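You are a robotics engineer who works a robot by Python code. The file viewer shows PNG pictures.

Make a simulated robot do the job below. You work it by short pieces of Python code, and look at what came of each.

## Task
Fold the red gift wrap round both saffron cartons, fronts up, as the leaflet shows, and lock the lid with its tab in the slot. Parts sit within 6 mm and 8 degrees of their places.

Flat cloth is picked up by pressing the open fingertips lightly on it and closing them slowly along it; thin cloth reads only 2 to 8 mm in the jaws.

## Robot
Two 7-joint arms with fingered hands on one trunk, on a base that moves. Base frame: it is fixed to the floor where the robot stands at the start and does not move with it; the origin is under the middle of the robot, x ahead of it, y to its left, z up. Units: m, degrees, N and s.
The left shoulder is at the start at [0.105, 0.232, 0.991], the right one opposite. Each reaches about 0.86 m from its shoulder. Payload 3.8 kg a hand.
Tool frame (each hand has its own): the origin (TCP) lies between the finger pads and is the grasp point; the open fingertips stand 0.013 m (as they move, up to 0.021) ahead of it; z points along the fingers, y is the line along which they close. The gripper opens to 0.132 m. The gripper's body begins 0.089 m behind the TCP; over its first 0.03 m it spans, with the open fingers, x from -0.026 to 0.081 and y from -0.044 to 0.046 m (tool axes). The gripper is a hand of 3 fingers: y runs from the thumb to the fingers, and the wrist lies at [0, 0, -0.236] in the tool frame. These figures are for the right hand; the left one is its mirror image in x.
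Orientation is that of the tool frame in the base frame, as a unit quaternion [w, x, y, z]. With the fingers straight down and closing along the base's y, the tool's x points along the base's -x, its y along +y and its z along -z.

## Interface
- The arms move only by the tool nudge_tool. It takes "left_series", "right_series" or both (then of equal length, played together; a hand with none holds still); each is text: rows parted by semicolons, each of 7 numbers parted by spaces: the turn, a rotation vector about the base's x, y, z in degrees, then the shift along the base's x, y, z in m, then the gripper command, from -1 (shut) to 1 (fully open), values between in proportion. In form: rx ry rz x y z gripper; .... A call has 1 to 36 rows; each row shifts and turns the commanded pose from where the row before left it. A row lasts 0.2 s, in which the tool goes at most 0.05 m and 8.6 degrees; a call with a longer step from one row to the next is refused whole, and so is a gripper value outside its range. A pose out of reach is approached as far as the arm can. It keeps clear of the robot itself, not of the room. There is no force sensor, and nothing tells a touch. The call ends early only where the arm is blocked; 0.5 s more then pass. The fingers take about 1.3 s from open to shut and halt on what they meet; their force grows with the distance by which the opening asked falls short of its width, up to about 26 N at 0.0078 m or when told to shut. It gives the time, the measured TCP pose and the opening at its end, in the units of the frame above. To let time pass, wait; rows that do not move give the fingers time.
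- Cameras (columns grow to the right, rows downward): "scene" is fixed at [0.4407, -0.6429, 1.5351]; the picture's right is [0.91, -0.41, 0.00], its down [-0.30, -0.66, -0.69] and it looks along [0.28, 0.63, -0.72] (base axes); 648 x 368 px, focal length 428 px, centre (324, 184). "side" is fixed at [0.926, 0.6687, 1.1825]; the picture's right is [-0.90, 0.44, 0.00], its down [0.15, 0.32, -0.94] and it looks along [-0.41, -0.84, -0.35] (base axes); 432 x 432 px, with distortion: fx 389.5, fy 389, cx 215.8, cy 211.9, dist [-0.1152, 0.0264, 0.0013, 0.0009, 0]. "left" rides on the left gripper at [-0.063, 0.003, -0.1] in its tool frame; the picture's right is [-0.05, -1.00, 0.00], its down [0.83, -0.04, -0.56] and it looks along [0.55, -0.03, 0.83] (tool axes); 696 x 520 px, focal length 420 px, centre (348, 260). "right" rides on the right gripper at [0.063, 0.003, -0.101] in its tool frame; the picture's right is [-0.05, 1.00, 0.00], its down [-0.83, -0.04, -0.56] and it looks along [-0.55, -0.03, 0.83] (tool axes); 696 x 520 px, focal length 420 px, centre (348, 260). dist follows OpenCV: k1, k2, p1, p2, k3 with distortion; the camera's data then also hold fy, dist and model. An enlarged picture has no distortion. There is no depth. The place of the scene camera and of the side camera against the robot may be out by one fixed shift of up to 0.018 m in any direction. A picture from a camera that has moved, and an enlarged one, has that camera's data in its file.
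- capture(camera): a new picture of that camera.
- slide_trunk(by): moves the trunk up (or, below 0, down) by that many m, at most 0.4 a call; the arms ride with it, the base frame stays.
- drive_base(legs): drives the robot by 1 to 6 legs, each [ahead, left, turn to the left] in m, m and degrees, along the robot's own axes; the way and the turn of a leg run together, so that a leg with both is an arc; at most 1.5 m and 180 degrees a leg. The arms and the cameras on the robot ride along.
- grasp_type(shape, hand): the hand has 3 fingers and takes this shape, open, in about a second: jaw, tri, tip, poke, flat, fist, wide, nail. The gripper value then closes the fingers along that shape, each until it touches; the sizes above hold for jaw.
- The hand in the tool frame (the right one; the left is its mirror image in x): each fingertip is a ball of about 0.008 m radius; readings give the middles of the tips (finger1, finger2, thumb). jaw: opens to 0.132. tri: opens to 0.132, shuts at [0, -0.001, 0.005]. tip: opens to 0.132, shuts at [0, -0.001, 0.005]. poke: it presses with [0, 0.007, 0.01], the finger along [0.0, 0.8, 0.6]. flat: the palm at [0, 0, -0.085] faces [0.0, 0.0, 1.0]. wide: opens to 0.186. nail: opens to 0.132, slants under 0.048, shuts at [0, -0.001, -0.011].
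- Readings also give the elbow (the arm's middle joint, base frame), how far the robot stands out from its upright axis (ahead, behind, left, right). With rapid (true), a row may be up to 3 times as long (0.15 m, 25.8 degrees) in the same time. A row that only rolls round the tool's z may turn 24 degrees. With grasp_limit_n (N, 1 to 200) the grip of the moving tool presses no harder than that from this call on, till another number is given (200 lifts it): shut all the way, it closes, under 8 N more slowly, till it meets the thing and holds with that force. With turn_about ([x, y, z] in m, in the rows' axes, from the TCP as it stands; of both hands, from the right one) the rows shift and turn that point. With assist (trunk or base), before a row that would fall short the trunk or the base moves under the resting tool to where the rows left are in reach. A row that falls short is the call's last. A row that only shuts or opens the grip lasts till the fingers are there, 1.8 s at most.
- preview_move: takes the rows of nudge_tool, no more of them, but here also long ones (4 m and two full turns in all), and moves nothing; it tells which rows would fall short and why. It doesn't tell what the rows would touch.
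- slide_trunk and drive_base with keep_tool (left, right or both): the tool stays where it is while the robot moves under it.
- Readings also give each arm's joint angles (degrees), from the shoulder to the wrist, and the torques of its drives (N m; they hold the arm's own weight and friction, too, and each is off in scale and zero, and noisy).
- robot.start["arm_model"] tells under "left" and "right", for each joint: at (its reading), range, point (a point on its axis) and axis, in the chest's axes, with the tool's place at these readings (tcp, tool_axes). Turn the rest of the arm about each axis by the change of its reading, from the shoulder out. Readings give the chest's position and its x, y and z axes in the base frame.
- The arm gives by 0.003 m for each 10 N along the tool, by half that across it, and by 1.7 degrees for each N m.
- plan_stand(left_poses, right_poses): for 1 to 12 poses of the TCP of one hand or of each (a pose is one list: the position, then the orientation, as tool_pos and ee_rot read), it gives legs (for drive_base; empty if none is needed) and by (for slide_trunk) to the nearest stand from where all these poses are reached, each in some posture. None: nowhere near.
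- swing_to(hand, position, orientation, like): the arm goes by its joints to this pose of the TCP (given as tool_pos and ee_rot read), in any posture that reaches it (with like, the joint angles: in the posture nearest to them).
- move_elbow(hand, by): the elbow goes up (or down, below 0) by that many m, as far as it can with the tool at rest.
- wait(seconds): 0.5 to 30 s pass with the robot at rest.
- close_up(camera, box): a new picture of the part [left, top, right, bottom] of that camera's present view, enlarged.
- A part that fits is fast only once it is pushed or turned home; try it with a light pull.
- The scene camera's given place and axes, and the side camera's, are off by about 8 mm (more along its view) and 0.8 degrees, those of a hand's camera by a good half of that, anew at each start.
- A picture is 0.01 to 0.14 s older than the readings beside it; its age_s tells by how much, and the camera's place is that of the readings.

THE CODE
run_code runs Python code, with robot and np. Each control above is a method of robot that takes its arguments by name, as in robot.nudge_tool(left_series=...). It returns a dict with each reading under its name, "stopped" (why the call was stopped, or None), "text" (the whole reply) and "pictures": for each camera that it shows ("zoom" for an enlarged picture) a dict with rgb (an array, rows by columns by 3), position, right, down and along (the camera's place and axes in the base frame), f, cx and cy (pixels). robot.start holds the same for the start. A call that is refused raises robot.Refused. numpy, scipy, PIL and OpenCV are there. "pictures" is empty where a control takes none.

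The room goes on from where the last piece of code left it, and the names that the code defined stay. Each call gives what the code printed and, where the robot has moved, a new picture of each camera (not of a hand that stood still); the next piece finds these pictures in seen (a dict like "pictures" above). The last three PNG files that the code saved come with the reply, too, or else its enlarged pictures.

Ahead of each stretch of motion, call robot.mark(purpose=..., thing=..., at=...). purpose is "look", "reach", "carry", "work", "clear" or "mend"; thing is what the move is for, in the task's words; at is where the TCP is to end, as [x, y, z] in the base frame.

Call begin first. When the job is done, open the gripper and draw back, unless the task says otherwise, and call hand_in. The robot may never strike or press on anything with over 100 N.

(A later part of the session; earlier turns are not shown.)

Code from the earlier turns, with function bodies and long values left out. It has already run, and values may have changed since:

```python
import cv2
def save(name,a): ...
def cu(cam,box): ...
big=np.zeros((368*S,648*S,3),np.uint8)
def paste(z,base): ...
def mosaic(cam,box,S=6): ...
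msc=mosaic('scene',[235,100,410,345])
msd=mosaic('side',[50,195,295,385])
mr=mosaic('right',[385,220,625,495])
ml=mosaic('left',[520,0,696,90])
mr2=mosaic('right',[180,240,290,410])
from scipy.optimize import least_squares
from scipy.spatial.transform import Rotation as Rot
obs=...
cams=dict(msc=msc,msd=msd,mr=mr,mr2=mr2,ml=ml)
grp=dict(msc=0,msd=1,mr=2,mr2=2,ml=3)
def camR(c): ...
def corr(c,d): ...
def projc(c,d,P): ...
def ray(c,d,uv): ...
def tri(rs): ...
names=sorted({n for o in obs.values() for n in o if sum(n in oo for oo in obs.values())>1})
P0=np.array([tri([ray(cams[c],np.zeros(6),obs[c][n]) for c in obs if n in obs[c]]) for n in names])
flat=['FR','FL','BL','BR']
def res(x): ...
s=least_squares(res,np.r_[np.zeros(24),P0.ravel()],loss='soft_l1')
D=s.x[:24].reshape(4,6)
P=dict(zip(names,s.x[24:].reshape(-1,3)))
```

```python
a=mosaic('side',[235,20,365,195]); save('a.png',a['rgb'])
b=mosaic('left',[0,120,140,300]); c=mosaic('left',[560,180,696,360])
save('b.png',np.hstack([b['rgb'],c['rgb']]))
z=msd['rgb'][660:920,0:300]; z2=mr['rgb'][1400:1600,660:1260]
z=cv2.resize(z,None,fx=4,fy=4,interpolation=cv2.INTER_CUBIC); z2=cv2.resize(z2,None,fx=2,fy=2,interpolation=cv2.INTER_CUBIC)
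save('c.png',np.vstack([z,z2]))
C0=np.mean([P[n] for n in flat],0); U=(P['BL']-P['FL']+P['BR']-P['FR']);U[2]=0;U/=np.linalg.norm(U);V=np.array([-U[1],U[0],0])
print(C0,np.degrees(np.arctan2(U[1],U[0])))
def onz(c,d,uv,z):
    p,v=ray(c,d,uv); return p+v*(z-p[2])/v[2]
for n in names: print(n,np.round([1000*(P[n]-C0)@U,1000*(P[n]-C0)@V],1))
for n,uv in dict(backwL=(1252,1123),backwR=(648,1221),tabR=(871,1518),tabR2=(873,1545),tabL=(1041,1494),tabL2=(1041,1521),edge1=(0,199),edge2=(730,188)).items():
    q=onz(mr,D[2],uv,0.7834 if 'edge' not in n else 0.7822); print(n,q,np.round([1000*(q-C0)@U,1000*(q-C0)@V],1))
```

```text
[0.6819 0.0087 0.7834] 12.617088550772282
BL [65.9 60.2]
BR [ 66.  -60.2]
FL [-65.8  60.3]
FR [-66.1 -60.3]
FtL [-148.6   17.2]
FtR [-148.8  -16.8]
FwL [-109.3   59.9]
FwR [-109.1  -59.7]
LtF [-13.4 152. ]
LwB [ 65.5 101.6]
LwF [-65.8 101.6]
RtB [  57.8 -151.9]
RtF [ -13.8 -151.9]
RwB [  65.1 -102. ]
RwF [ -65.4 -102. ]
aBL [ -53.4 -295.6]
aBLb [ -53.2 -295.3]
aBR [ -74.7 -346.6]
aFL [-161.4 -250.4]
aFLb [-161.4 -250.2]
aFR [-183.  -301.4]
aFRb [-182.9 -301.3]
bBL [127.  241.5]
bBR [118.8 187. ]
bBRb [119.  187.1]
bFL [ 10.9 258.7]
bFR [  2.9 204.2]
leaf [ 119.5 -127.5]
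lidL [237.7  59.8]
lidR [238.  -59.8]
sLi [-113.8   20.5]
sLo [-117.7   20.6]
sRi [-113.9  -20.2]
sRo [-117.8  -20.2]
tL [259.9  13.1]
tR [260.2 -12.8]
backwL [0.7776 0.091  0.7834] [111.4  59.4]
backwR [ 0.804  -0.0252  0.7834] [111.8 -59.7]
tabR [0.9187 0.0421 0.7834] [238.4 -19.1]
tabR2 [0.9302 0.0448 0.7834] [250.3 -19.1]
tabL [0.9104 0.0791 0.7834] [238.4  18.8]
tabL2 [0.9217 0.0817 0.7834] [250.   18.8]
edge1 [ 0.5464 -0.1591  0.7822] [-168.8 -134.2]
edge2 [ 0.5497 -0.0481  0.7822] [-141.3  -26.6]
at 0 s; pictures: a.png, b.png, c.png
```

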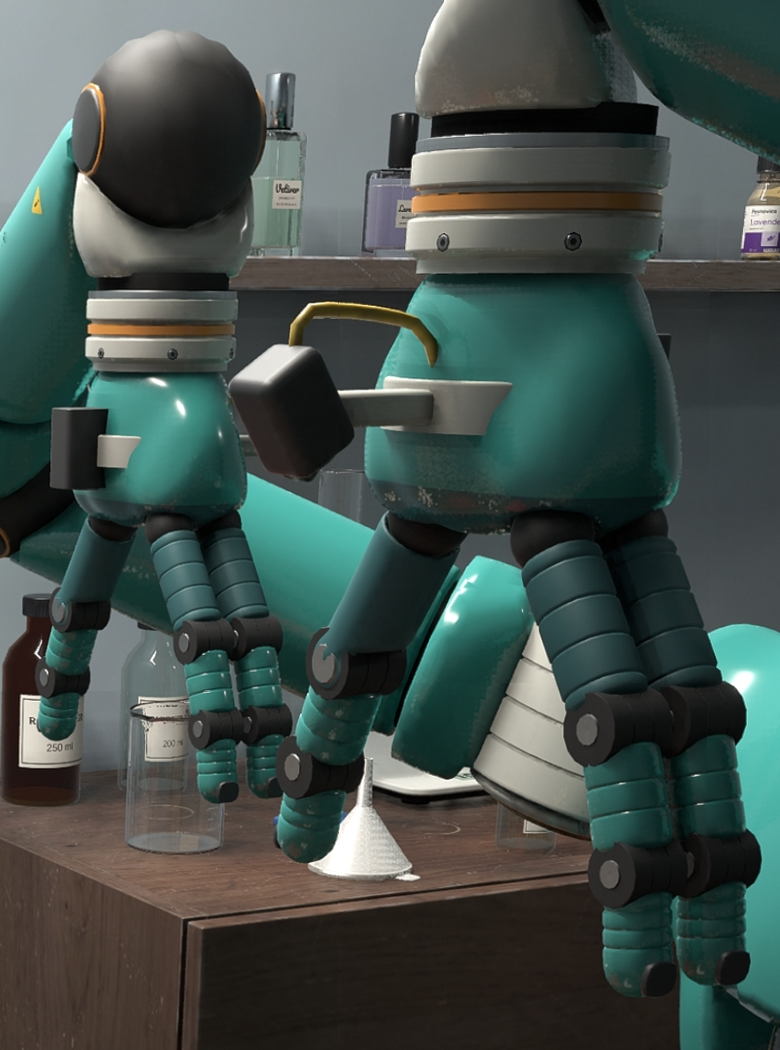

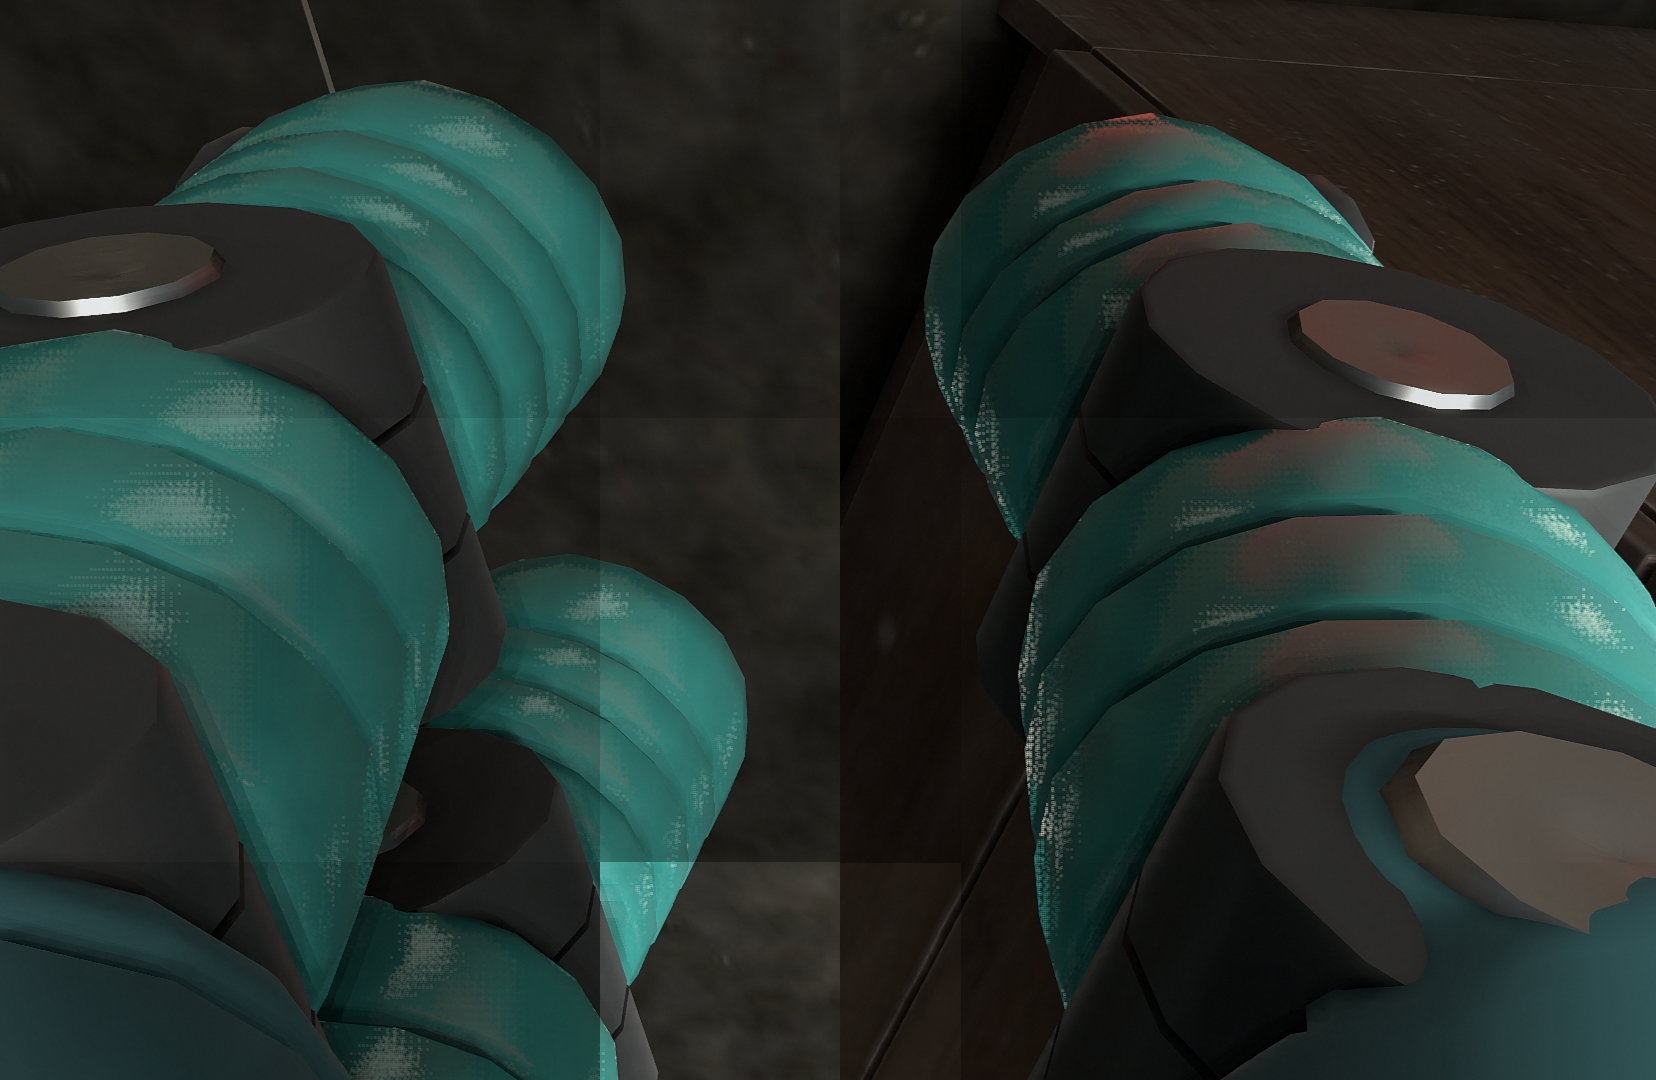

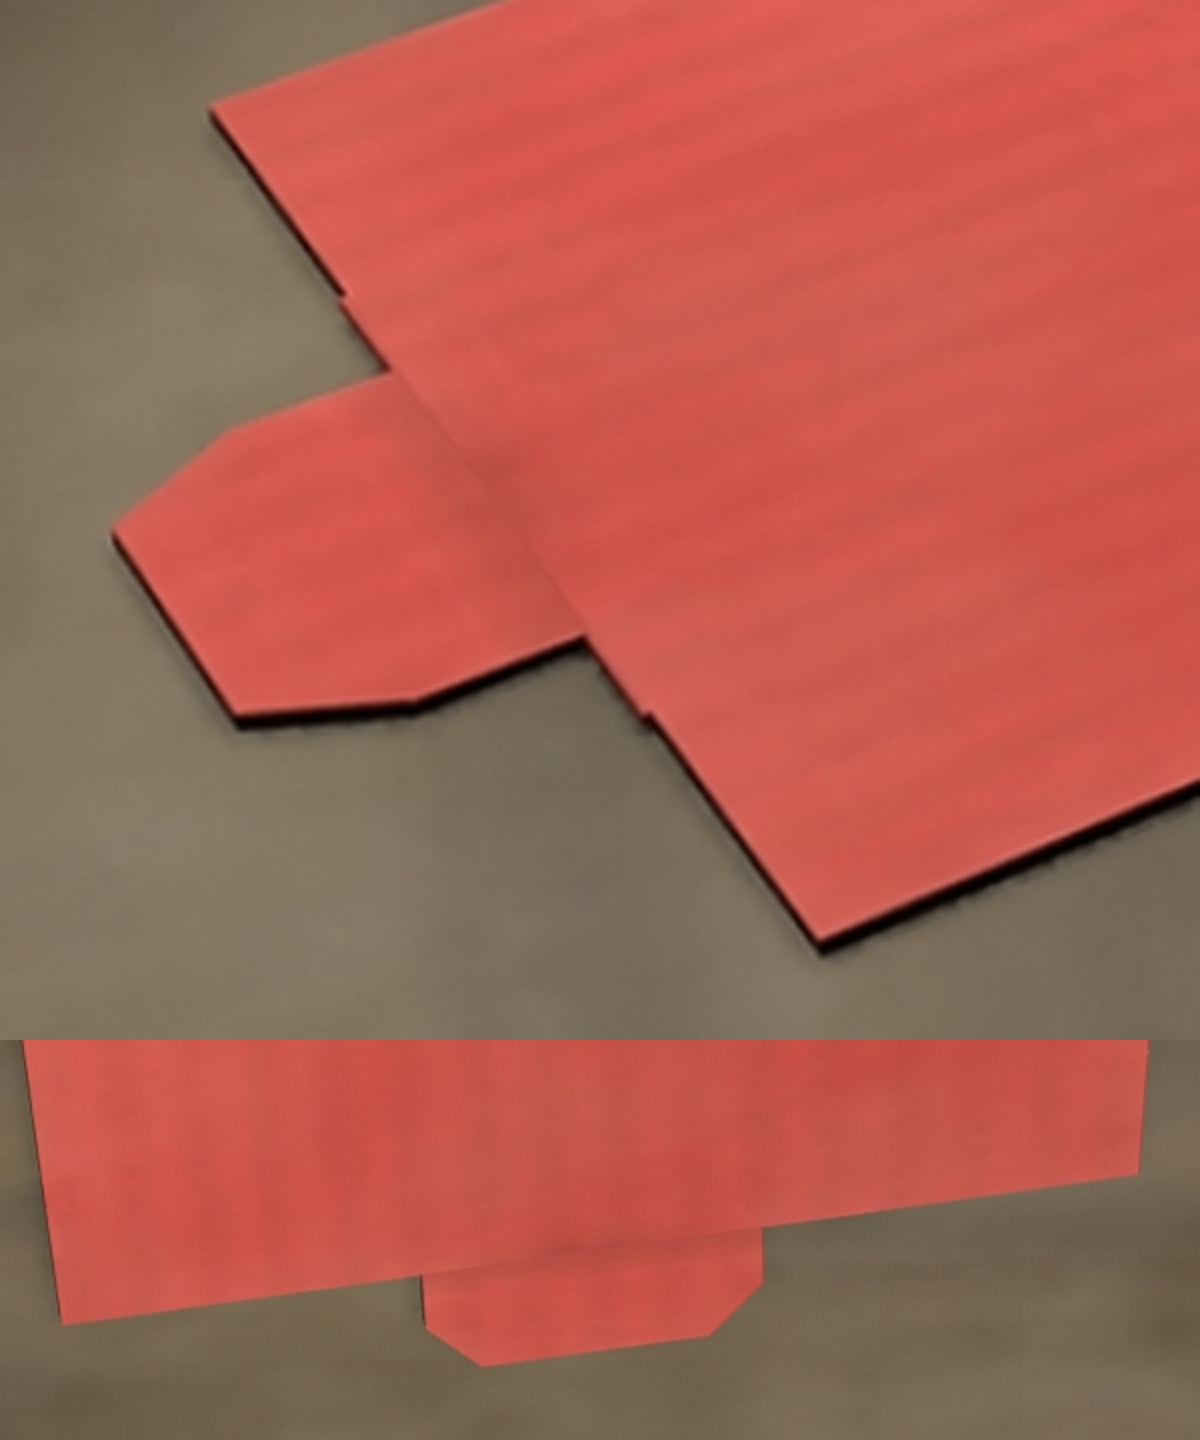

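```python
def W(u,v,z): return C0*np.array([1,1,0])+U*u+V*v+np.array([0,0,z])
Z=np.array([0,0,1.])
def Rzy(z,y):
    z=np.array(z,float);z/=np.linalg.norm(z);y=np.array(y,float);y-=z*(y@z);y/=np.linalg.norm(y)
    return np.c_[np.cross(y,z),y,z]
def quat(R): q=Rot.from_matrix(R).as_quat(); return [q[3],q[0],q[1],q[2]]
def Rq(q): return Rot.from_quat([q[1],q[2],q[3],q[0]]).as_matrix()
def pose(p,R): return [float(x) for x in list(p)+quat(R)]
sc0=robot.start['pictures']['scene']; l0=robot.start['pictures']['left']; r0=robot.start['pictures']['right']
print('leaflet bottom',onz(r0,D[2],(125,433),0.7875),onz(r0,D[2],(440,438),0.7875))
sdfull=mosaic('side',[0,100,432,432],S=3); save('a.png',sdfull['rgb'])
ca=np.mean([P[n] for n in ['aFL','aBL','aBR','aFR']],0); cb=np.mean([P[n] for n in ['bFL','bBL','bBR','bFR']],0)
ua=P['aBL']-P['aFL']+P['aBR']-P['aFR']; ua[2]=0; print(np.linalg.norm(ua)/2); ua/=np.linalg.norm(ua)
ub=P['bBL']-P['bFL']+P['bBR']-P['bFR']; ub[2]=0; print(np.linalg.norm(ub)/2); ub/=np.linalg.norm(ub)
print(ca,cb,np.degrees(np.arctan2(ua[1],ua[0])),np.degrees(np.arctan2(ub[1],ub[0])))
s45=np.sqrt(.5)
for sg in (1,-1):
  rp=[pose([ca[0],ca[1],0.805],Rzy(-Z,sg*ua)),pose(W(0.003,-0.028,0.805),Rzy(-Z,sg*U)),pose(W(0.02,-0.13,0.81),Rzy(-Z+V,V)),pose(W(0.18,-0.05,0.81),Rzy(-Z+V*.5,V))]
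  lp=[pose([cb[0],cb[1],0.805],Rzy(-Z,sg*ub)),pose(W(0.003,0.028,0.805),Rzy(-Z,sg*U)),pose(W(0.02,0.13,0.81),Rzy(-Z-V,V)),pose(W(0.18,0.06,0.81),Rzy(-Z-V,V))]
  print(robot.plan_stand(left_poses=lp,right_poses=rp)['text'])
  print(robot.plan_stand(left_poses=lp[:3],right_poses=rp[:3])['text'])
```

```text
leaflet bottom [ 0.7963 -0.4863  0.7875] [ 0.825  -0.09    0.7875]
0.11723194704361924
0.11724269216787124
[ 0.6318 -0.3084  0.8199] [0.6965 0.2404 0.8199] -10.073313884059361 4.221712219970377
legs: [[0.3, 0.0, 0.0]]
by: 0.0
legs: [[0.15, 0.0, 0.0]]
by: -0.1
legs: [[0.3, 0.0, 0.0]]
by: 0.0
legs: [[0.15, 0.0, 0.0]]
by: -0.1
at 0 s; pictures: scene, side, a.png
```

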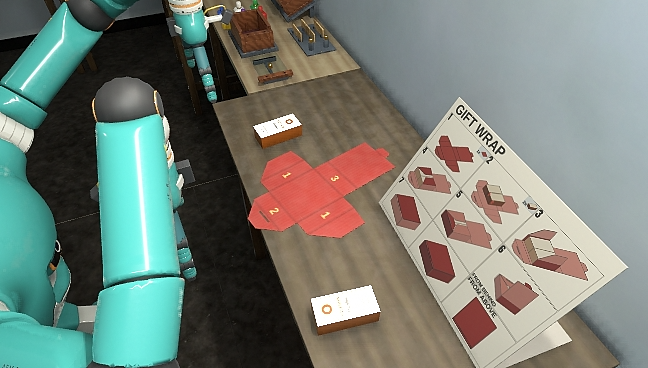

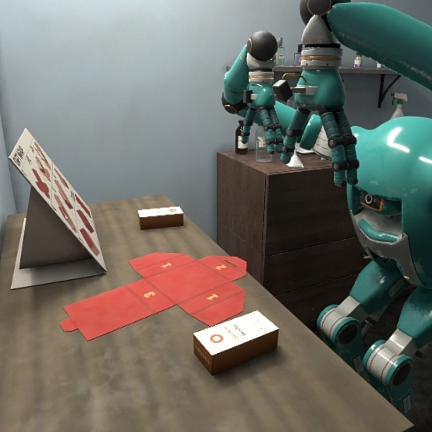

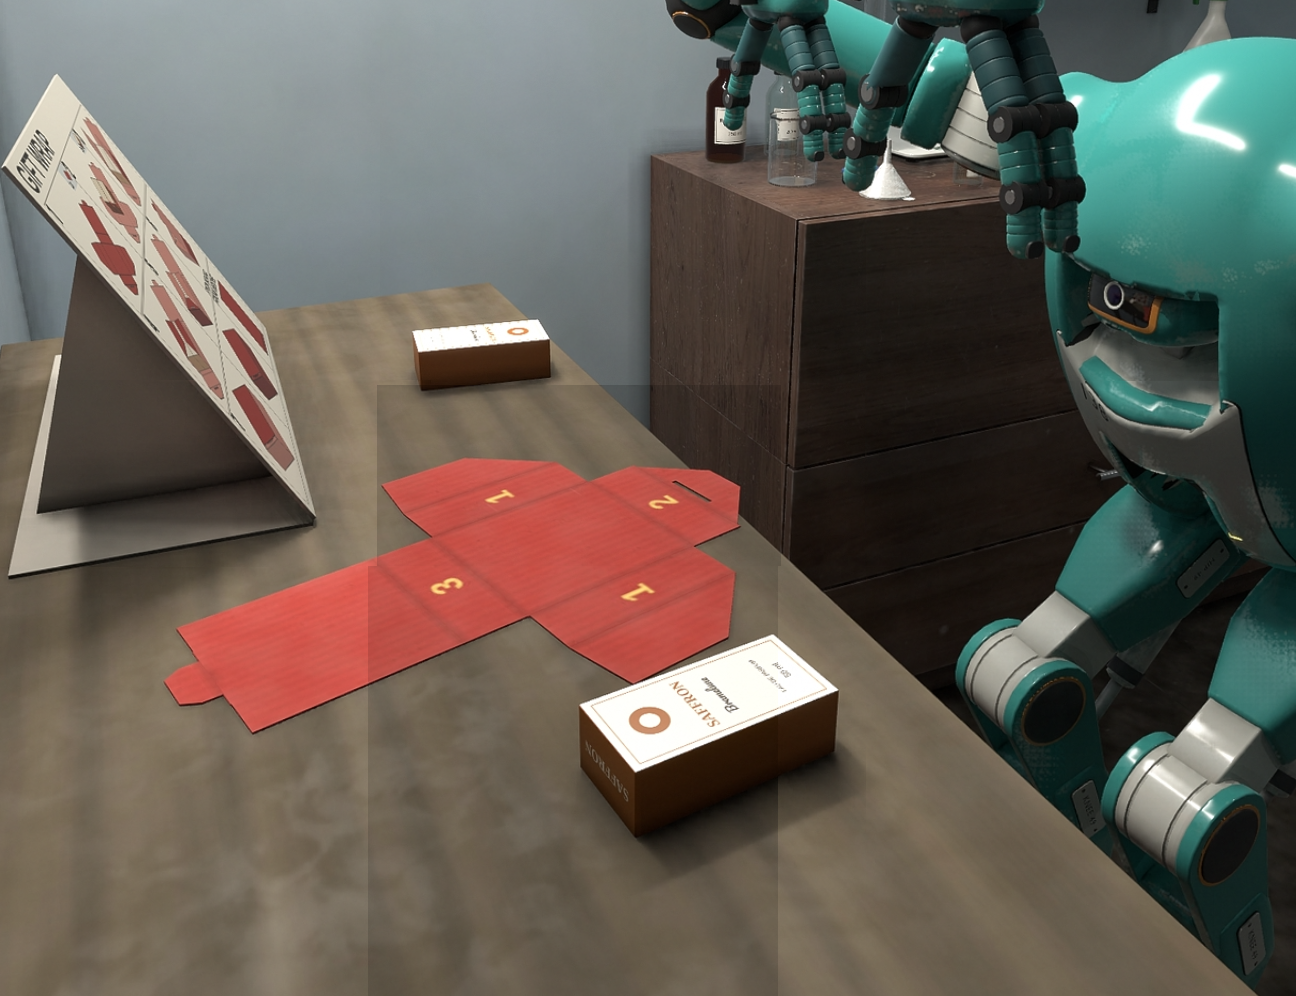

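```python
print('lens',tri([ray(sdfull,D[1],(1114,297)),ray(l0,D[3],(507,447))]))
print('knee L',tri([ray(sdfull,D[1],(1140,790)),ray(l0,D[3],(375,235))]))
print('leaf top',tri([ray(sdfull,D[1],(4,167)),ray(sc0,D[0],(459.3,97))]),tri([ray(sdfull,D[1],(56,75)),ray(sc0,D[0],(628.3,267.5))]))
AM=robot.start['arm_model']
def fk(hand,q,st,full=False):
    m=AM[hand]; T=np.eye(4); pts=[]
    for i in range(7):
        a=np.array(m['axis'][i]);p=np.array(m['point'][i]);Rr=Rot.from_rotvec(a/np.linalg.norm(a)*np.radians(q[i]-m['at'][i])).as_matrix()
        pts.append(T[:3,:3]@p+T[:3,3])
        Ti=np.eye(4);Ti[:3,:3]=Rr;Ti[:3,3]=p-Rr@p;T=T@Ti
    Cc=np.array(st['chest axes']).T; cp=np.array(st['chest position'])
    p=cp+Cc@(T[:3,:3]@m['tcp']+T[:3,3]); R=Cc@T[:3,:3]@np.array(m['tool_axes']).T
    if full: return p,R,[cp+Cc@x for x in pts]
    return p,R
st=robot.start
for h in ('left','right'):
    p,R,pts=fk(h,st[h+'_joint angles'],st,True); print(p,R,np.array(pts))
def ik(hand,p,R,q0,st,w=0.0003):
    rg=np.array(AM[hand]['range']); q0=np.clip(q0,rg[:,0]+0.01,rg[:,1]-0.01)
    def f(q):
        pp,RR=fk(hand,q,st); return np.r_[(pp-p)*10,Rot.from_matrix(RR@R.T).as_rotvec(),w*np.radians(q-q0)*10]
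    s=least_squares(f,q0,bounds=(rg[:,0],rg[:,1]),x_scale=50)
    return s.x,np.linalg.norm(s.fun[:3])/10,np.degrees(np.linalg.norm(s.fun[3:6]))
def shifted(st,dx,dy=0,dz=0):
    d=dict(st);d['chest position']=np.array(st['chest position'])+[dx,dy,dz];return d
for dx in (0.15,0.2,0.25):
  s2=shifted(st,dx);print('dx',dx)
  for sg in (1,-1):
    for h,c,u_,sv in (('right',ca,ua,-1),('left',cb,ub,1)):
        q=np.array(st[h+'_joint angles'])
        for p,R in [(np.r_[c[:2],0.805],Rzy(-Z,sg*u_)),(W(0.003,sv*0.028,0.805),Rzy(-Z,sg*U))]:
            q,e,er=ik(h,p,R,q,s2); print(h,sg,np.round(q),round(e,4),round(er,1))
```

```text
lens [ 0.1724 -0.0068  0.879 ]
knee L [0.1915 0.1152 0.4673]
leaf top [ 0.9764 -0.101   1.047 ] [ 0.944  -0.5202  1.0468]
[0.5263 0.1808 1.042 ] [[-1.     -0.0015 -0.0003]
 [-0.0015  1.     -0.0002]
 [ 0.0003 -0.0003 -1.    ]] [[0.076  0.1732 0.9674]
 [0.1051 0.2311 0.9912]
 [0.1752 0.2831 1.0329]
 [0.3506 0.38   1.1409]
 [0.4199 0.3298 1.1922]
 [0.5264 0.1809 1.2783]
 [0.5264 0.1809 1.2234]]
[ 0.3982 -0.187   1.0083] [[-1.      0.      0.0011]
 [ 0.      1.     -0.0007]
 [-0.0011 -0.0007 -1.    ]] [[ 0.076  -0.1746  0.9674]
 [ 0.1065 -0.2333  0.9873]
 [ 0.1686 -0.3013  1.0168]
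 [ 0.3269 -0.4403  1.1029]
 [ 0.365  -0.3669  1.1586]
 [ 0.398  -0.1868  1.2447]
 [ 0.3981 -0.1868  1.1897]]
dx 0.15
right 1 [112.  93. -70. 114. 101. -89.  59.] 0.0 0.0
right 1 [126.  44. -75.  88.  97. -93.  60.] 0.0 0.0
left 1 [ 121.   77.  -78.  100.  -80.   90. -125.] 0.0 0.0
left 1 [128.  48. -79.  93. -80.  89. -94.] 0.0 0.0
right -1 [ 107.   92.  -64.  114.  100.  -91. -121.] 0.0 0.0
right -1 [ 124.   43.  -71.   88.   94.  -95. -120.] 0.0 0.0
left -1 [128.  77. -87. 100. -77.  85.  55.] 0.0 0.0
left -1 [134.  49. -87.  93. -76.  84.  85.] 0.0 0.0
dx 0.2
right 1 [112. 100. -71. 125. 103. -87.  63.] 0.0 0.0
right 1 [127.  47. -76. 100.  99. -91.  69.] 0.0 0.0
left 1 [ 121.   83.  -78.  113.  -79.   88. -118.] 0.0 0.0
left 1 [129.  51. -80. 105. -79.  88. -85.] 0.0 0.0
right -1 [ 109.   99.  -66.  125.  103.  -88. -117.] 0.0 0.0
right -1 [ 125.   46.  -73.  100.   97.  -93. -111.] 0.0 0.0
left -1 [128.  83. -87. 113. -77.  84.  61.] 0.0 0.0
left -1 [135.  52. -87. 105. -76.  82.  94.] 0.0 0.0
dx 0.25
right 1 [113. 107. -71. 135. 105. -85.  66.] 0.0 0.0
right 1 [128.  49. -77. 111. 100. -89.  78.] 0.0 0.0
left 1 [ 122.   88.  -79.  124.  -77.   86. -113.] 0.0 0.0
left 1 [131.  53. -81. 116. -78.  85. -76.] 0.0 0.0
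right -1 [ 112.  107.  -70.  135.  105.  -85. -114.] 0.0 0.0
right -1 [ 128.   48.  -76.  111.  100.  -89. -102.] 0.0 0.0
left -1 [129.  88. -87. 124. -77.  84.  67.] 0.0 0.0
left -1 [136.  53. -87. 116. -75.  81. 103.] 0.0 0.0
at 0 s; pictures: none, as the robot has not moved
```

```python
print('cab floor corner',onz(l0,D[3],(590,178),0.0))
for z in (0.0,0.1): print(onz(l0,D[3],(590,178),z),onz(l0,D[3],(520,340),z))
p,v=ray(sdfull,D[1],(797,220))
for y in (-0.35,-0.45,-0.55,-0.65): print(p+v*(y-p[1])/v[1])
# leaflet panels enlarged
src=np.float32([[459,97],[628,267],[378,203],[480,385]])*6
dst=np.float32([[0,0],[1500,0],[0,1300],[1500,1300]])*2.5
out=cv2.warpPerspective(big,cv2.getPerspectiveTransform(src,dst),(3750,3300),flags=cv2.INTER_CUBIC)
save('a.png',out[330:1280,2500:3700]); save('b.png',out[1280:2230,80:1300]); save('c.png',out[2200:3150,1300:3500])
```

```text
cab floor corner [ 0.1379 -0.5404  0.    ]
[ 0.1379 -0.5404  0.    ] [-0.514  -0.5174  0.    ]
[ 0.1771 -0.4768  0.1   ] [-0.4178 -0.4558  0.1   ]
[ 0.265  -0.35    0.8763]
[ 0.1984 -0.45    0.8453]
[ 0.1318 -0.55    0.8144]
[ 0.0652 -0.65    0.7834]
at 0 s; pictures: a.png, b.png
```

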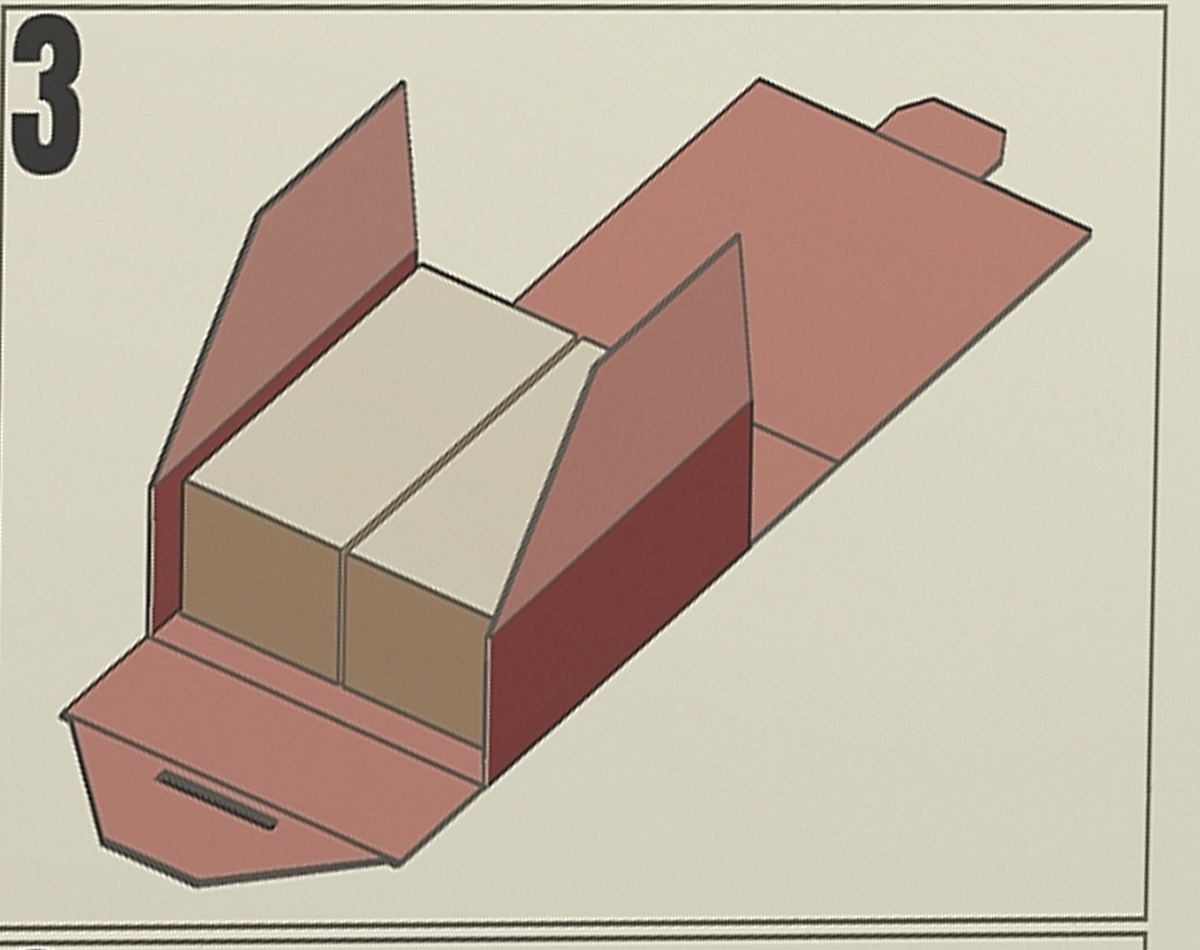

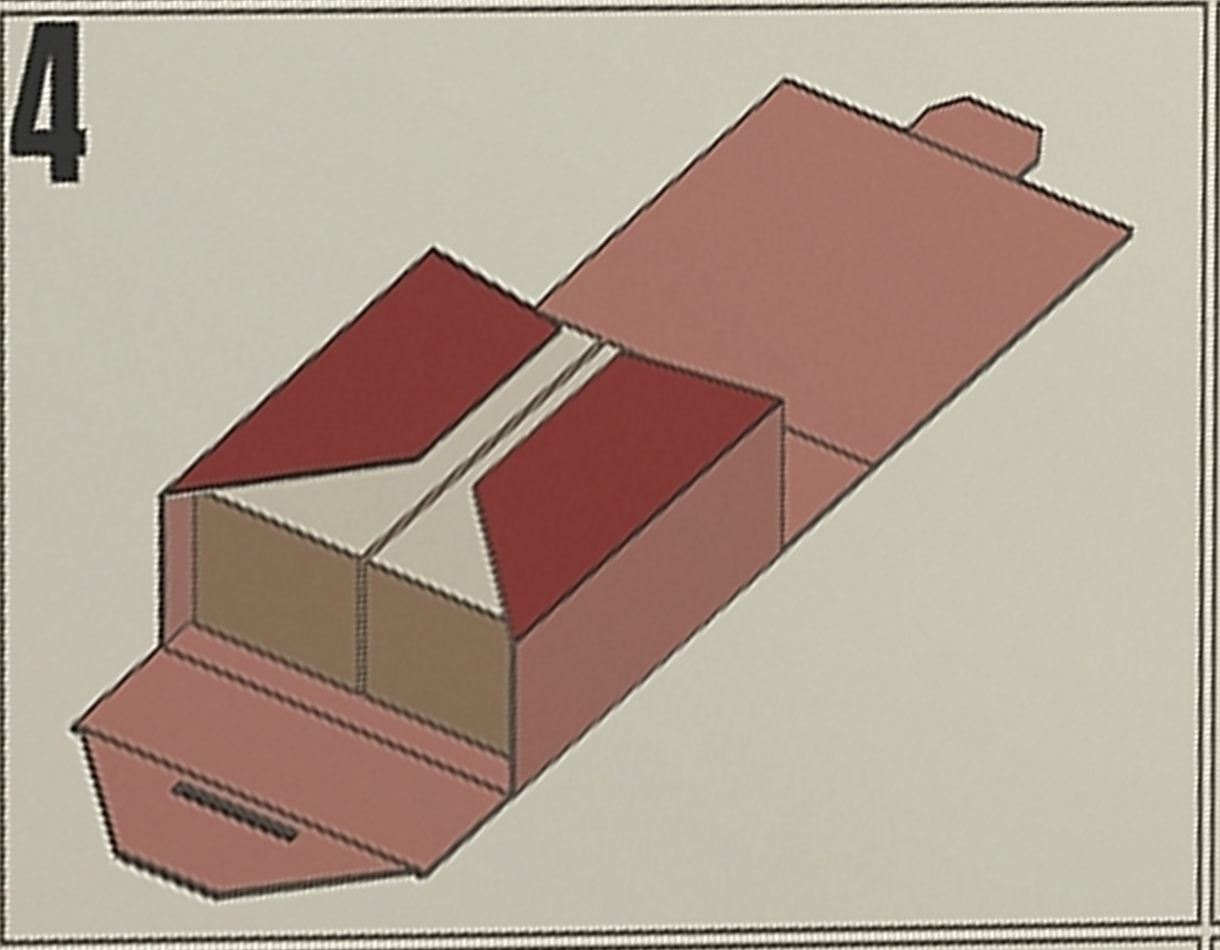

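```python
from scipy.interpolate import PchipInterpolator
cur={}; last={'r':robot.start}
def sync(r,hands=('left','right')):
    for h in hands:
        g=cur[h][2] if h in cur else 1.0
        cur[h]=[np.array(r[h+'_tool_pos'],float),Rq(r[h+'_ee_rot']),g]
sync(robot.start)
def path(h,wps,n=None,v=0.035,w=7.0,ease=True):
    """smooth path through waypoints (p,R,g); None keeps the value before"""
    ps=[cur[h][0]];Rs=[cur[h][1]];gs=[cur[h][2]]
    for wp in wps:
        wp=list(wp)+[None]*(3-len(wp))
        ps.append(ps[-1] if wp[0] is None else np.array(wp[0],float));Rs.append(Rs[-1] if wp[1] is None else wp[1]);gs.append(gs[-1] if wp[2] is None else wp[2])
    d=[max(np.linalg.norm(ps[i+1]-ps[i])/v,np.degrees(Rot.from_matrix(Rs[i+1]@Rs[i].T).magnitude())/w,abs(gs[i+1]-gs[i])/0.3,0.05) for i in range(len(ps)-1)]
    t=np.r_[0,np.cumsum(d)]
    fp=PchipInterpolator(t,np.array(ps))
    from scipy.spatial.transform import Slerp
    fr=Slerp(t,Rot.from_matrix(Rs))
    N=n or int(np.ceil(t[-1]*(1.15 if ease else 1)))+(1 if ease else 0)
    s=np.arange(1,N+1)/N
    if ease:
        a=0.15; vm=1/(1-a)
        s=np.where(s<a,vm*s*s/(2*a),np.where(s>1-a,1-vm*(1-s)**2/(2*a),vm*(s-a/2)))
    tt=np.clip(s*t[-1],0,t[-1])
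    return [(fp(x),fr(x).as_matrix(),float(np.interp(x,t,gs))) for x in tt]
def rows(h,pl):
    p0,R0,_=cur[h];out=[]
    for p,R,g in pl:
        rv=np.degrees(Rot.from_matrix(R@R0.T).as_rotvec());dp=p-p0
        out.append(' '.join(['%.4f'%x for x in rv]+['%.6f'%x for x in dp]+['%.4f'%g]));p0,R0=p,R
    return '; '.join(out)
def report(r):
    if r.get('stopped'): print('STOPPED',r['stopped']); print(r['text'])
    for h in ('left','right'):
        p=np.array(r[h+'_tool_pos']);R=Rq(r[h+'_ee_rot'])
        print(h,p,'err mm',np.round(1000*(p-cur[h][0]),1),'deg',np.round(np.degrees(Rot.from_matrix(R@cur[h][1].T).as_rotvec()),1),'w',r[h+'_gripper_width'],'q',r[h+'_joint angles'])
def play(L=None,R=None,preview=False,**kw):
    d={k:list(x) for k,x in (('left',L),('right',R)) if x}
    N=max(len(x) for x in d.values())
    for x in d.values(): x+= [x[-1]]*(N-len(x))
    if preview:
        print(robot.preview_move(**{h+'_series':rows(h,x[:36]) for h,x in d.items()})['text']);return
    for i in range(0,N,36):
        r=robot.nudge_tool(**{h+'_series':rows(h,x[i:i+36]) for h,x in d.items()},**kw)
        for h,x in d.items(): cur[h]=list(x[i:i+36][-1])
        last['r']=r
        if r.get('stopped'): break
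    report(r);return r
def mark(purpose,thing,at): robot.mark(purpose=purpose,thing=thing,at=[float(x) for x in at])
mark('reach','saffron cartons',cur['right'][0]+[0.22,0,0])
r=robot.drive_base(legs=[[0.22,0,0]]); print(r['text']); sync(r); last['r']=r
RaG=Rzy(-Z,-ua); RbG=Rzy(-Z,-ub)
Lp=path('left',[(np.r_[cb[:2],0.885],RbG,1)],n=17); Rp=path('right',[(np.r_[ca[:2],0.885],RaG,1)],n=17)
play(Lp,Rp,preview=True)
```

```text
t: 2.0
left_tool_pos: [0.749, 0.1809, 1.0426]
left_ee_rot: [0.0, 0.0, 1.0, 0.0]
left_gripper_width: 0.1319
left_shape: jaw
left_fingertips: [[-0.0117, 0.0737, 0.005], [0.0118, 0.0739, 0.0049], [0.0004, -0.0751, 0.0039]]
left_joint angles: [147.7, 64.9, -73.6, 80.4, -66.2, 115.2, -35.5]
left_joint torques: [17.31, 0.46, 6.48, -2.78, -0.08, 0.05, 0.05]
left_elbow: [0.5746, 0.3807, 1.1411]
right_tool_pos: [0.621, -0.187, 1.0085]
right_ee_rot: [-0.001, 0.001, 1.0, 0.0]
right_gripper_width: 0.1318
right_shape: jaw
right_fingertips: [[0.0122, 0.0745, 0.0048], [-0.0122, 0.0739, 0.0042], [0.0002, -0.0745, 0.0045]]
right_joint angles: [136.0, 75.7, -53.2, 113.1, 124.4, -115.2, -10.4]
right_joint torques: [10.87, 0.65, 5.35, -2.13, 0.19, 0.21, 0.13]
right_elbow: [0.5495, -0.4387, 1.1025]
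trunk travel left (down, up): [-0.275, 0.207]
robot x, y, heading: [0.2251, 0.0002, -0.0]
stands out: [0.614, 0.294, 0.451, 0.511]
chest position: [0.2835, -0.0004, 0.9778]
chest axes: [[0.8292, 0.0, -0.5589], [0.0, 1.0, 0.0], [0.5589, 0.0, 0.8292]]
every row is in reach
left fingertips at the last pose, as now bent (base frame): [[0.622, 0.247, 0.88], [0.624, 0.223, 0.88], [0.772, 0.246, 0.881]]
right fingertips at the last pose, as now bent (base frame): [[0.556, -0.306, 0.88], [0.56, -0.283, 0.88], [0.705, -0.32, 0.881]]
at 2 s; pictures: scene, right, left, side
```

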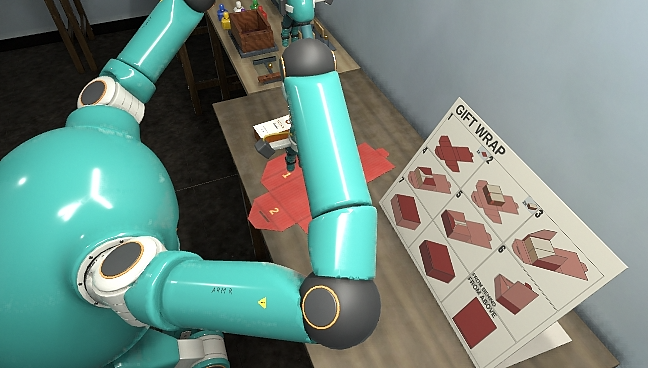

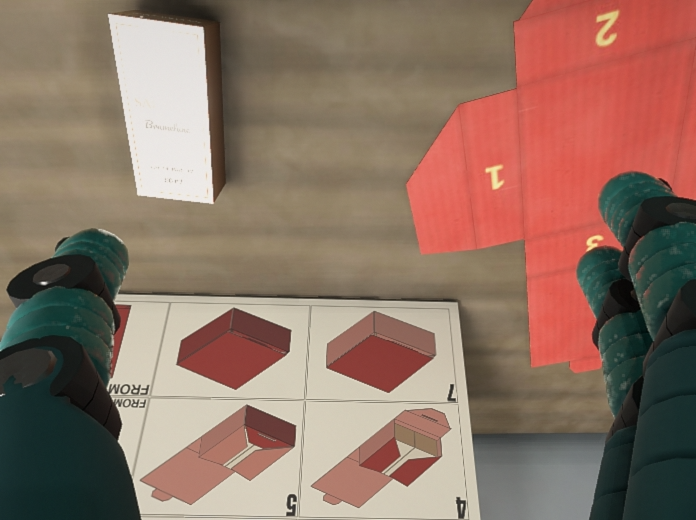

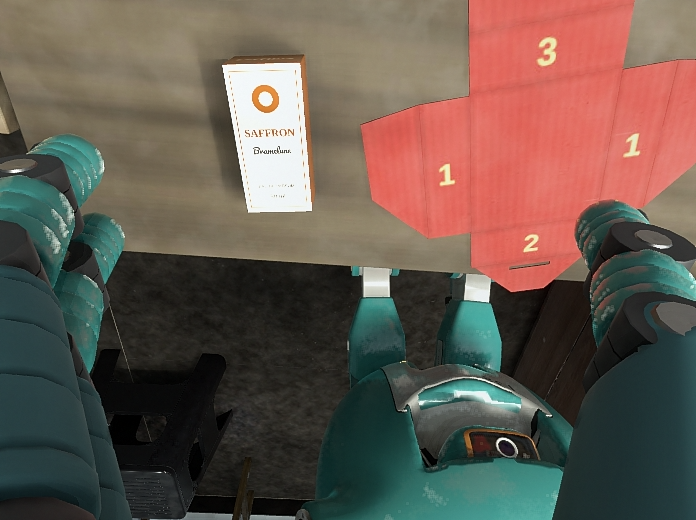

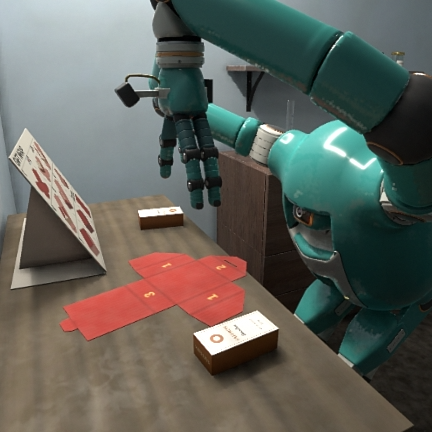

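```python
mr3=mosaic('right',[100,0,620,390],S=3); save('a.png',mr3['rgb'])
ml3=mosaic('left',[210,40,696,300],S=3); save('b.png',ml3['rgb'])
for c,g in ((mr3,2),(ml3,3)):
    print({n:tuple(np.round(projc(c,D[g],P[n])[0]).astype(int).tolist()) for n in names if (projc(c,D[g],P[n])[0]>0).all() and (projc(c,D[g],P[n])[0]<c['rgb'].shape[1::-1]).all()})
```

```text
{'BR': (1272, 717), 'FR': (1248, 262), 'FwR': (1239, 64), 'RtB': (962, 762), 'RtF': (916, 551), 'RwB': (1130, 746), 'RwF': (1074, 313), 'aBL': (338, 610), 'aBLb': (376, 551), 'aBR': (111, 584), 'aFL': (308, 81), 'aFLb': (357, 66), 'aFR': (22, 40), 'aFRb': (103, 29), 'leaf': (1071, 907), 'lidR': (1293, 1102), 'tL': (1498, 1106), 'tR': (1424, 1119)}
{'BL': (775, 181), 'BR': (1235, 99), 'FL': (780, 588), 'FR': (1158, 534), 'FtL': (902, 764), 'FtR': (998, 751), 'FwL': (782, 693), 'FwR': (1136, 644), 'LtF': (484, 491), 'LwB': (624, 208), 'LwF': (654, 606), 'RwB': (1401, 74), 'RwF': (1294, 512), 'bBL': (34, 89), 'bBR': (266, 84), 'bBRb': (279, 57), 'bFL': (112, 529), 'bFR': (303, 524), 'sLi': (896, 688), 'sLo': (896, 697), 'sRi': (1017, 672), 'sRo': (1016, 681)}
at 2 s; pictures: a.png, b.png
```

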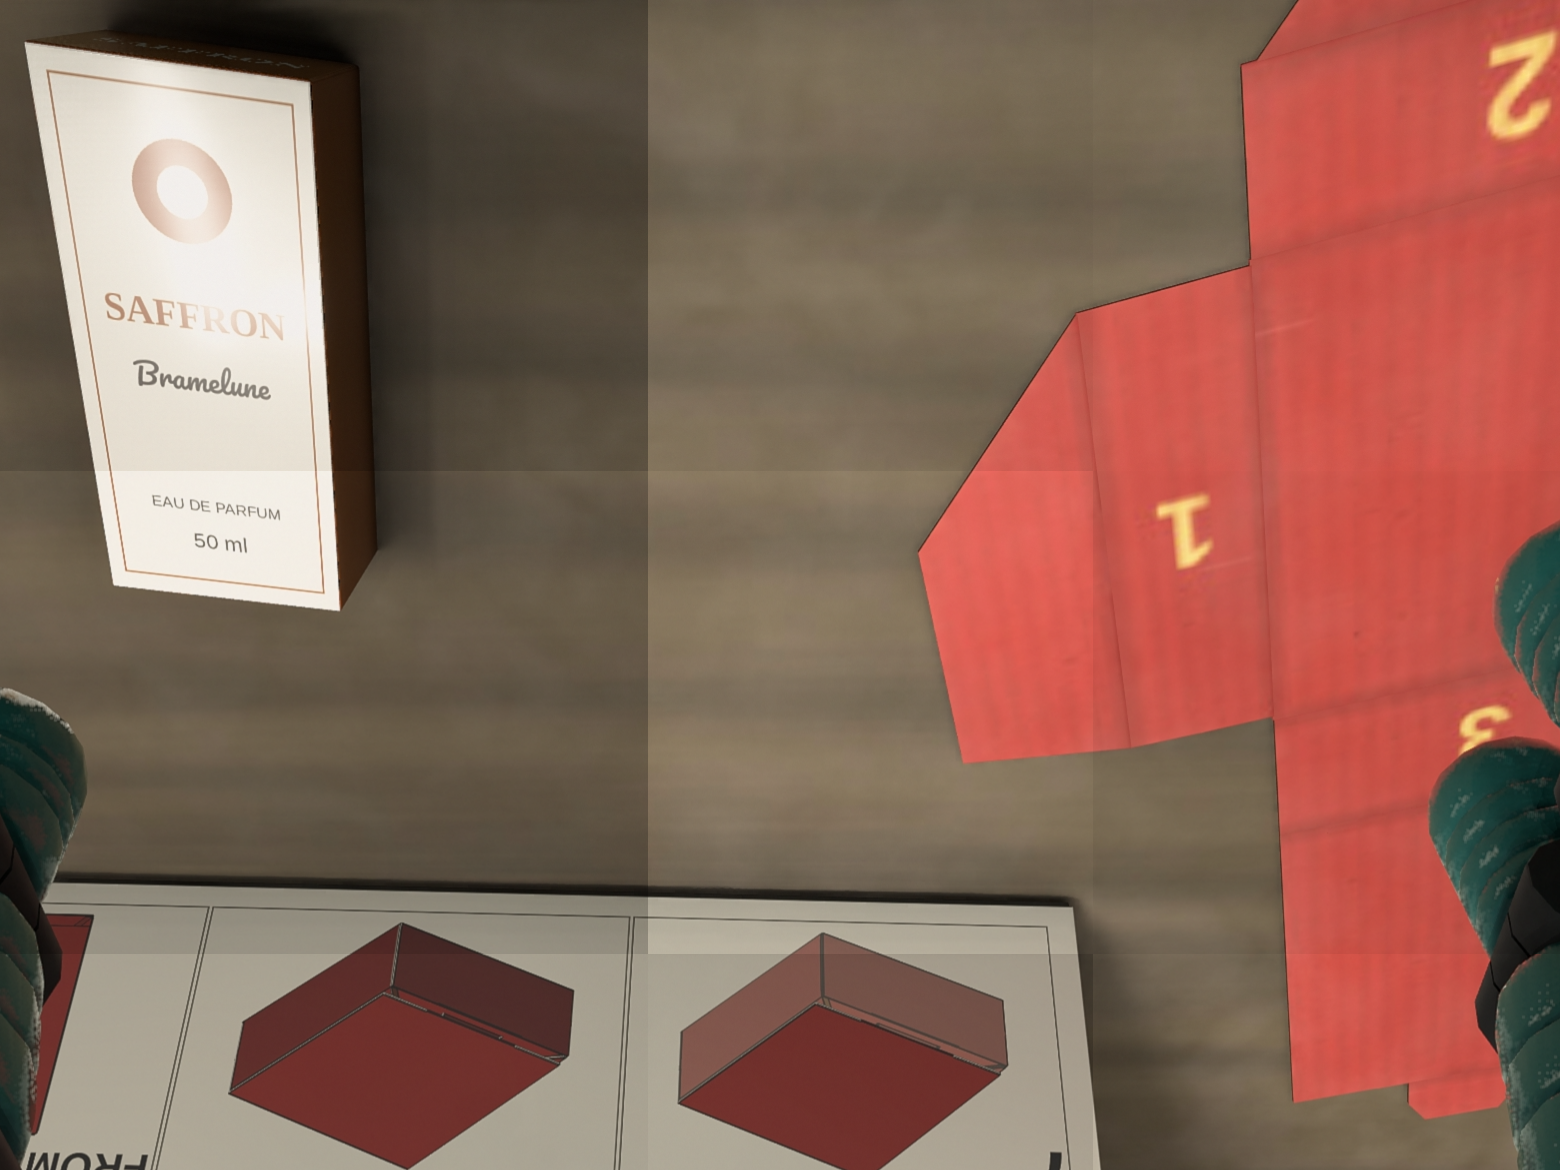

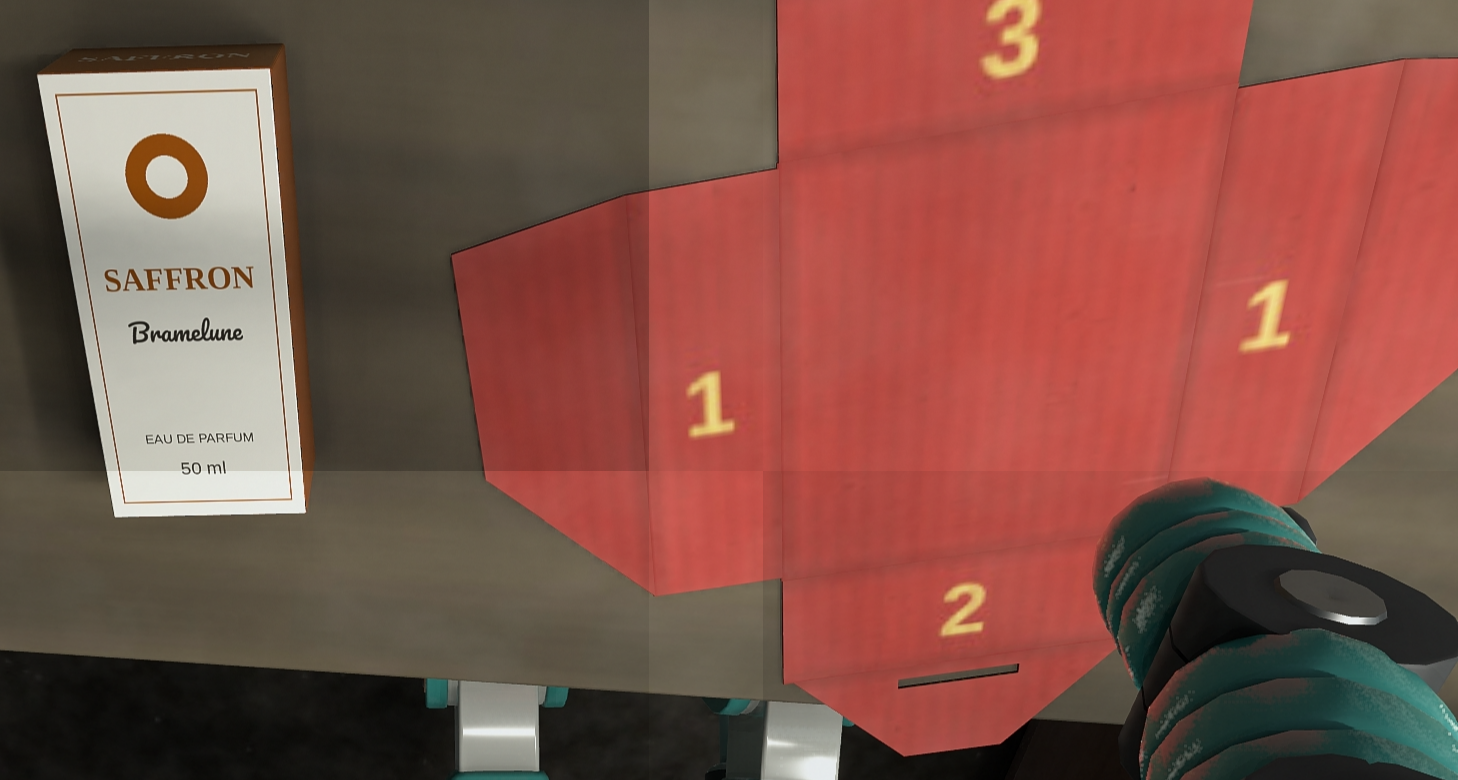

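```python
obs['mr3']=dict(BR=(1273,717),FR=(1250,263),FwR=(1241,65),RtB=(963,763),RtF=(918,552),RwB=(1131,747),RwF=(1077,313),aBL=(340,610),aBLb=(378,550),aBR=(114,585),aFL=(310,82),aFLb=(359,66),aFR=(25,42),leaf=(1073,907),lidR=(1294,1102),tR=(1425,1119))
obs['ml3']=dict(BL=(778,167),BR=(1239,87),FL=(782,579),FtL=(905,756),FtR=(1000,743),FwL=(784,684),LtF=(486,480),LtB=(452,255),LwB=(627,195),LwF=(656,596),RwB=(1404,60),bBL=(37,75),bBR=(271,68),bBRb=(284,44),bFL=(115,517),bFR=(305,513),sLi=(898,680),sLo=(898,689),sRi=(1019,663),sRo=(1018,672))
cams.update(mr3=mr3,ml3=ml3);grp.update(mr3=2,ml3=3)
def bundle():
    global names,P,D,C0,U,V,E
    names=sorted({n for o in obs.values() for n in o if sum(n in oo for oo in obs.values())>1})
    P0=np.array([tri([ray(cams[c],np.zeros(6),obs[c][n]) for c in obs if n in obs[c]]) for n in names])
    hv=[c for c in obs if grp[c]>=2]; nE=6*len(hv)
    def res(x):
        D=x[:24].reshape(4,6);E=x[24:24+nE].reshape(-1,6);P=x[24+nE:].reshape(-1,3);r=[]
        for c in obs:
            ii=[i for i,n in enumerate(names) if n in obs[c]]
            d=D[grp[c]]+(E[hv.index(c)] if c in hv else 0)
            r+=list(((projc(cams[c],d,P[ii])-np.array([obs[c][names[i]] for i in ii]))/1.0).ravel())
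        for g,(sp,sr) in enumerate([(0.012,0.012),(0.012,0.012),(0.003,0.006),(0.003,0.006)]):
            r+=list(D[g,:3]/sp)+list(D[g,3:]/sr)
        r+=list((E/np.array([.0005]*3+[.001]*3)).ravel())
        zb=[P[names.index(n),2] for n in flat]; r+=list((zb-np.mean(zb))/0.0002)
        zt=[P[names.index(n),2] for n in ['aFL','aBL','aBR','aFR','bFL','bBL','bBR','bFR']]; r+=list((zt-np.mean(zt))/0.0002)
        return np.array(r)
    s=least_squares(res,np.r_[np.zeros(24+nE),P0.ravel()],loss='soft_l1',x_scale=0.001)
    D=s.x[:24].reshape(4,6);E=dict(zip(hv,s.x[24:24+nE].reshape(-1,6)));P=dict(zip(names,s.x[24+nE:].reshape(-1,3)))
    cov=np.linalg.inv(s.jac.T@s.jac); i=24+nE+3*names.index('FR')
    print(D,np.sqrt(np.mean(s.fun**2)),'sd FR',np.sqrt(np.diag(cov)[i:i+3]))
    C0=np.mean([P[n] for n in flat],0); U=(P['BL']-P['FL']+P['BR']-P['FR']);U[2]=0;print(np.linalg.norm(U)/2);U/=np.linalg.norm(U);V=np.array([-U[1],U[0],0])
    print(C0,np.degrees(np.arctan2(U[1],U[0])))
    global ca,cb,ua,ub
    ca=np.mean([P[n] for n in ['aFL','aBL','aBR','aFR']],0); cb=np.mean([P[n] for n in ['bFL','bBL','bBR','bFR']],0)
    ua=P['aBL']-P['aFL']+P['aBR']-P['aFR']; ua[2]=0; print(np.linalg.norm(ua)/2); ua/=np.linalg.norm(ua)
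    ub=P['bBL']-P['bFL']+P['bBR']-P['bFR']; ub[2]=0; ub/=np.linalg.norm(ub)
    print(ca,cb,np.degrees(np.arctan2(ua[1],ua[0])),np.degrees(np.arctan2(ub[1],ub[0])))
bundle()
RaG=Rzy(-Z,-ua); RbG=Rzy(-Z,-ub)
mark('reach','saffron cartons',np.r_[ca[:2],0.87])
Lp=path('left',[(np.r_[cb[:2],0.87],RbG,1)],n=15); Rp=path('right',[(np.r_[ca[:2],0.87],RaG,1)],n=15)
r=play(Lp,Rp)
```

```text
[[ 0.0026 -0.0041 -0.0102  0.002   0.0039  0.0008]
 [-0.0161 -0.0054 -0.0024 -0.0056 -0.002   0.0009]
 [-0.0013 -0.0002  0.0047 -0.0022  0.0011  0.004 ]
 [-0.0022  0.0031 -0.0002  0.0018  0.0021 -0.0028]] 0.49530622908610844 sd FR [0.0031 0.0026 0.0034]
0.13268559695492696
[0.6836 0.0085 0.7808] 12.582999951455193
0.11781564081971774
[ 0.6333 -0.31    0.8174] [0.6982 0.2412 0.8174] -10.064387449078849 4.173486599313916
left [0.6988 0.2426 0.8696] err mm [ 0.6  1.4 -0.4] deg [ 0.1 -0.2  0. ] w 0.1319 q [140.8, 86.0, -90.5, 114.1, -69.5, 90.0, 61.2]
right [ 0.6347 -0.3093  0.8694] err mm [ 1.4  0.7 -0.6] deg [ 0.1 -0.1  0.1] w 0.1318 q [116.9, 102.5, -62.8, 125.3, 111.3, -96.1, -116.8]
at 5 s; pictures: scene, right, left, side
```

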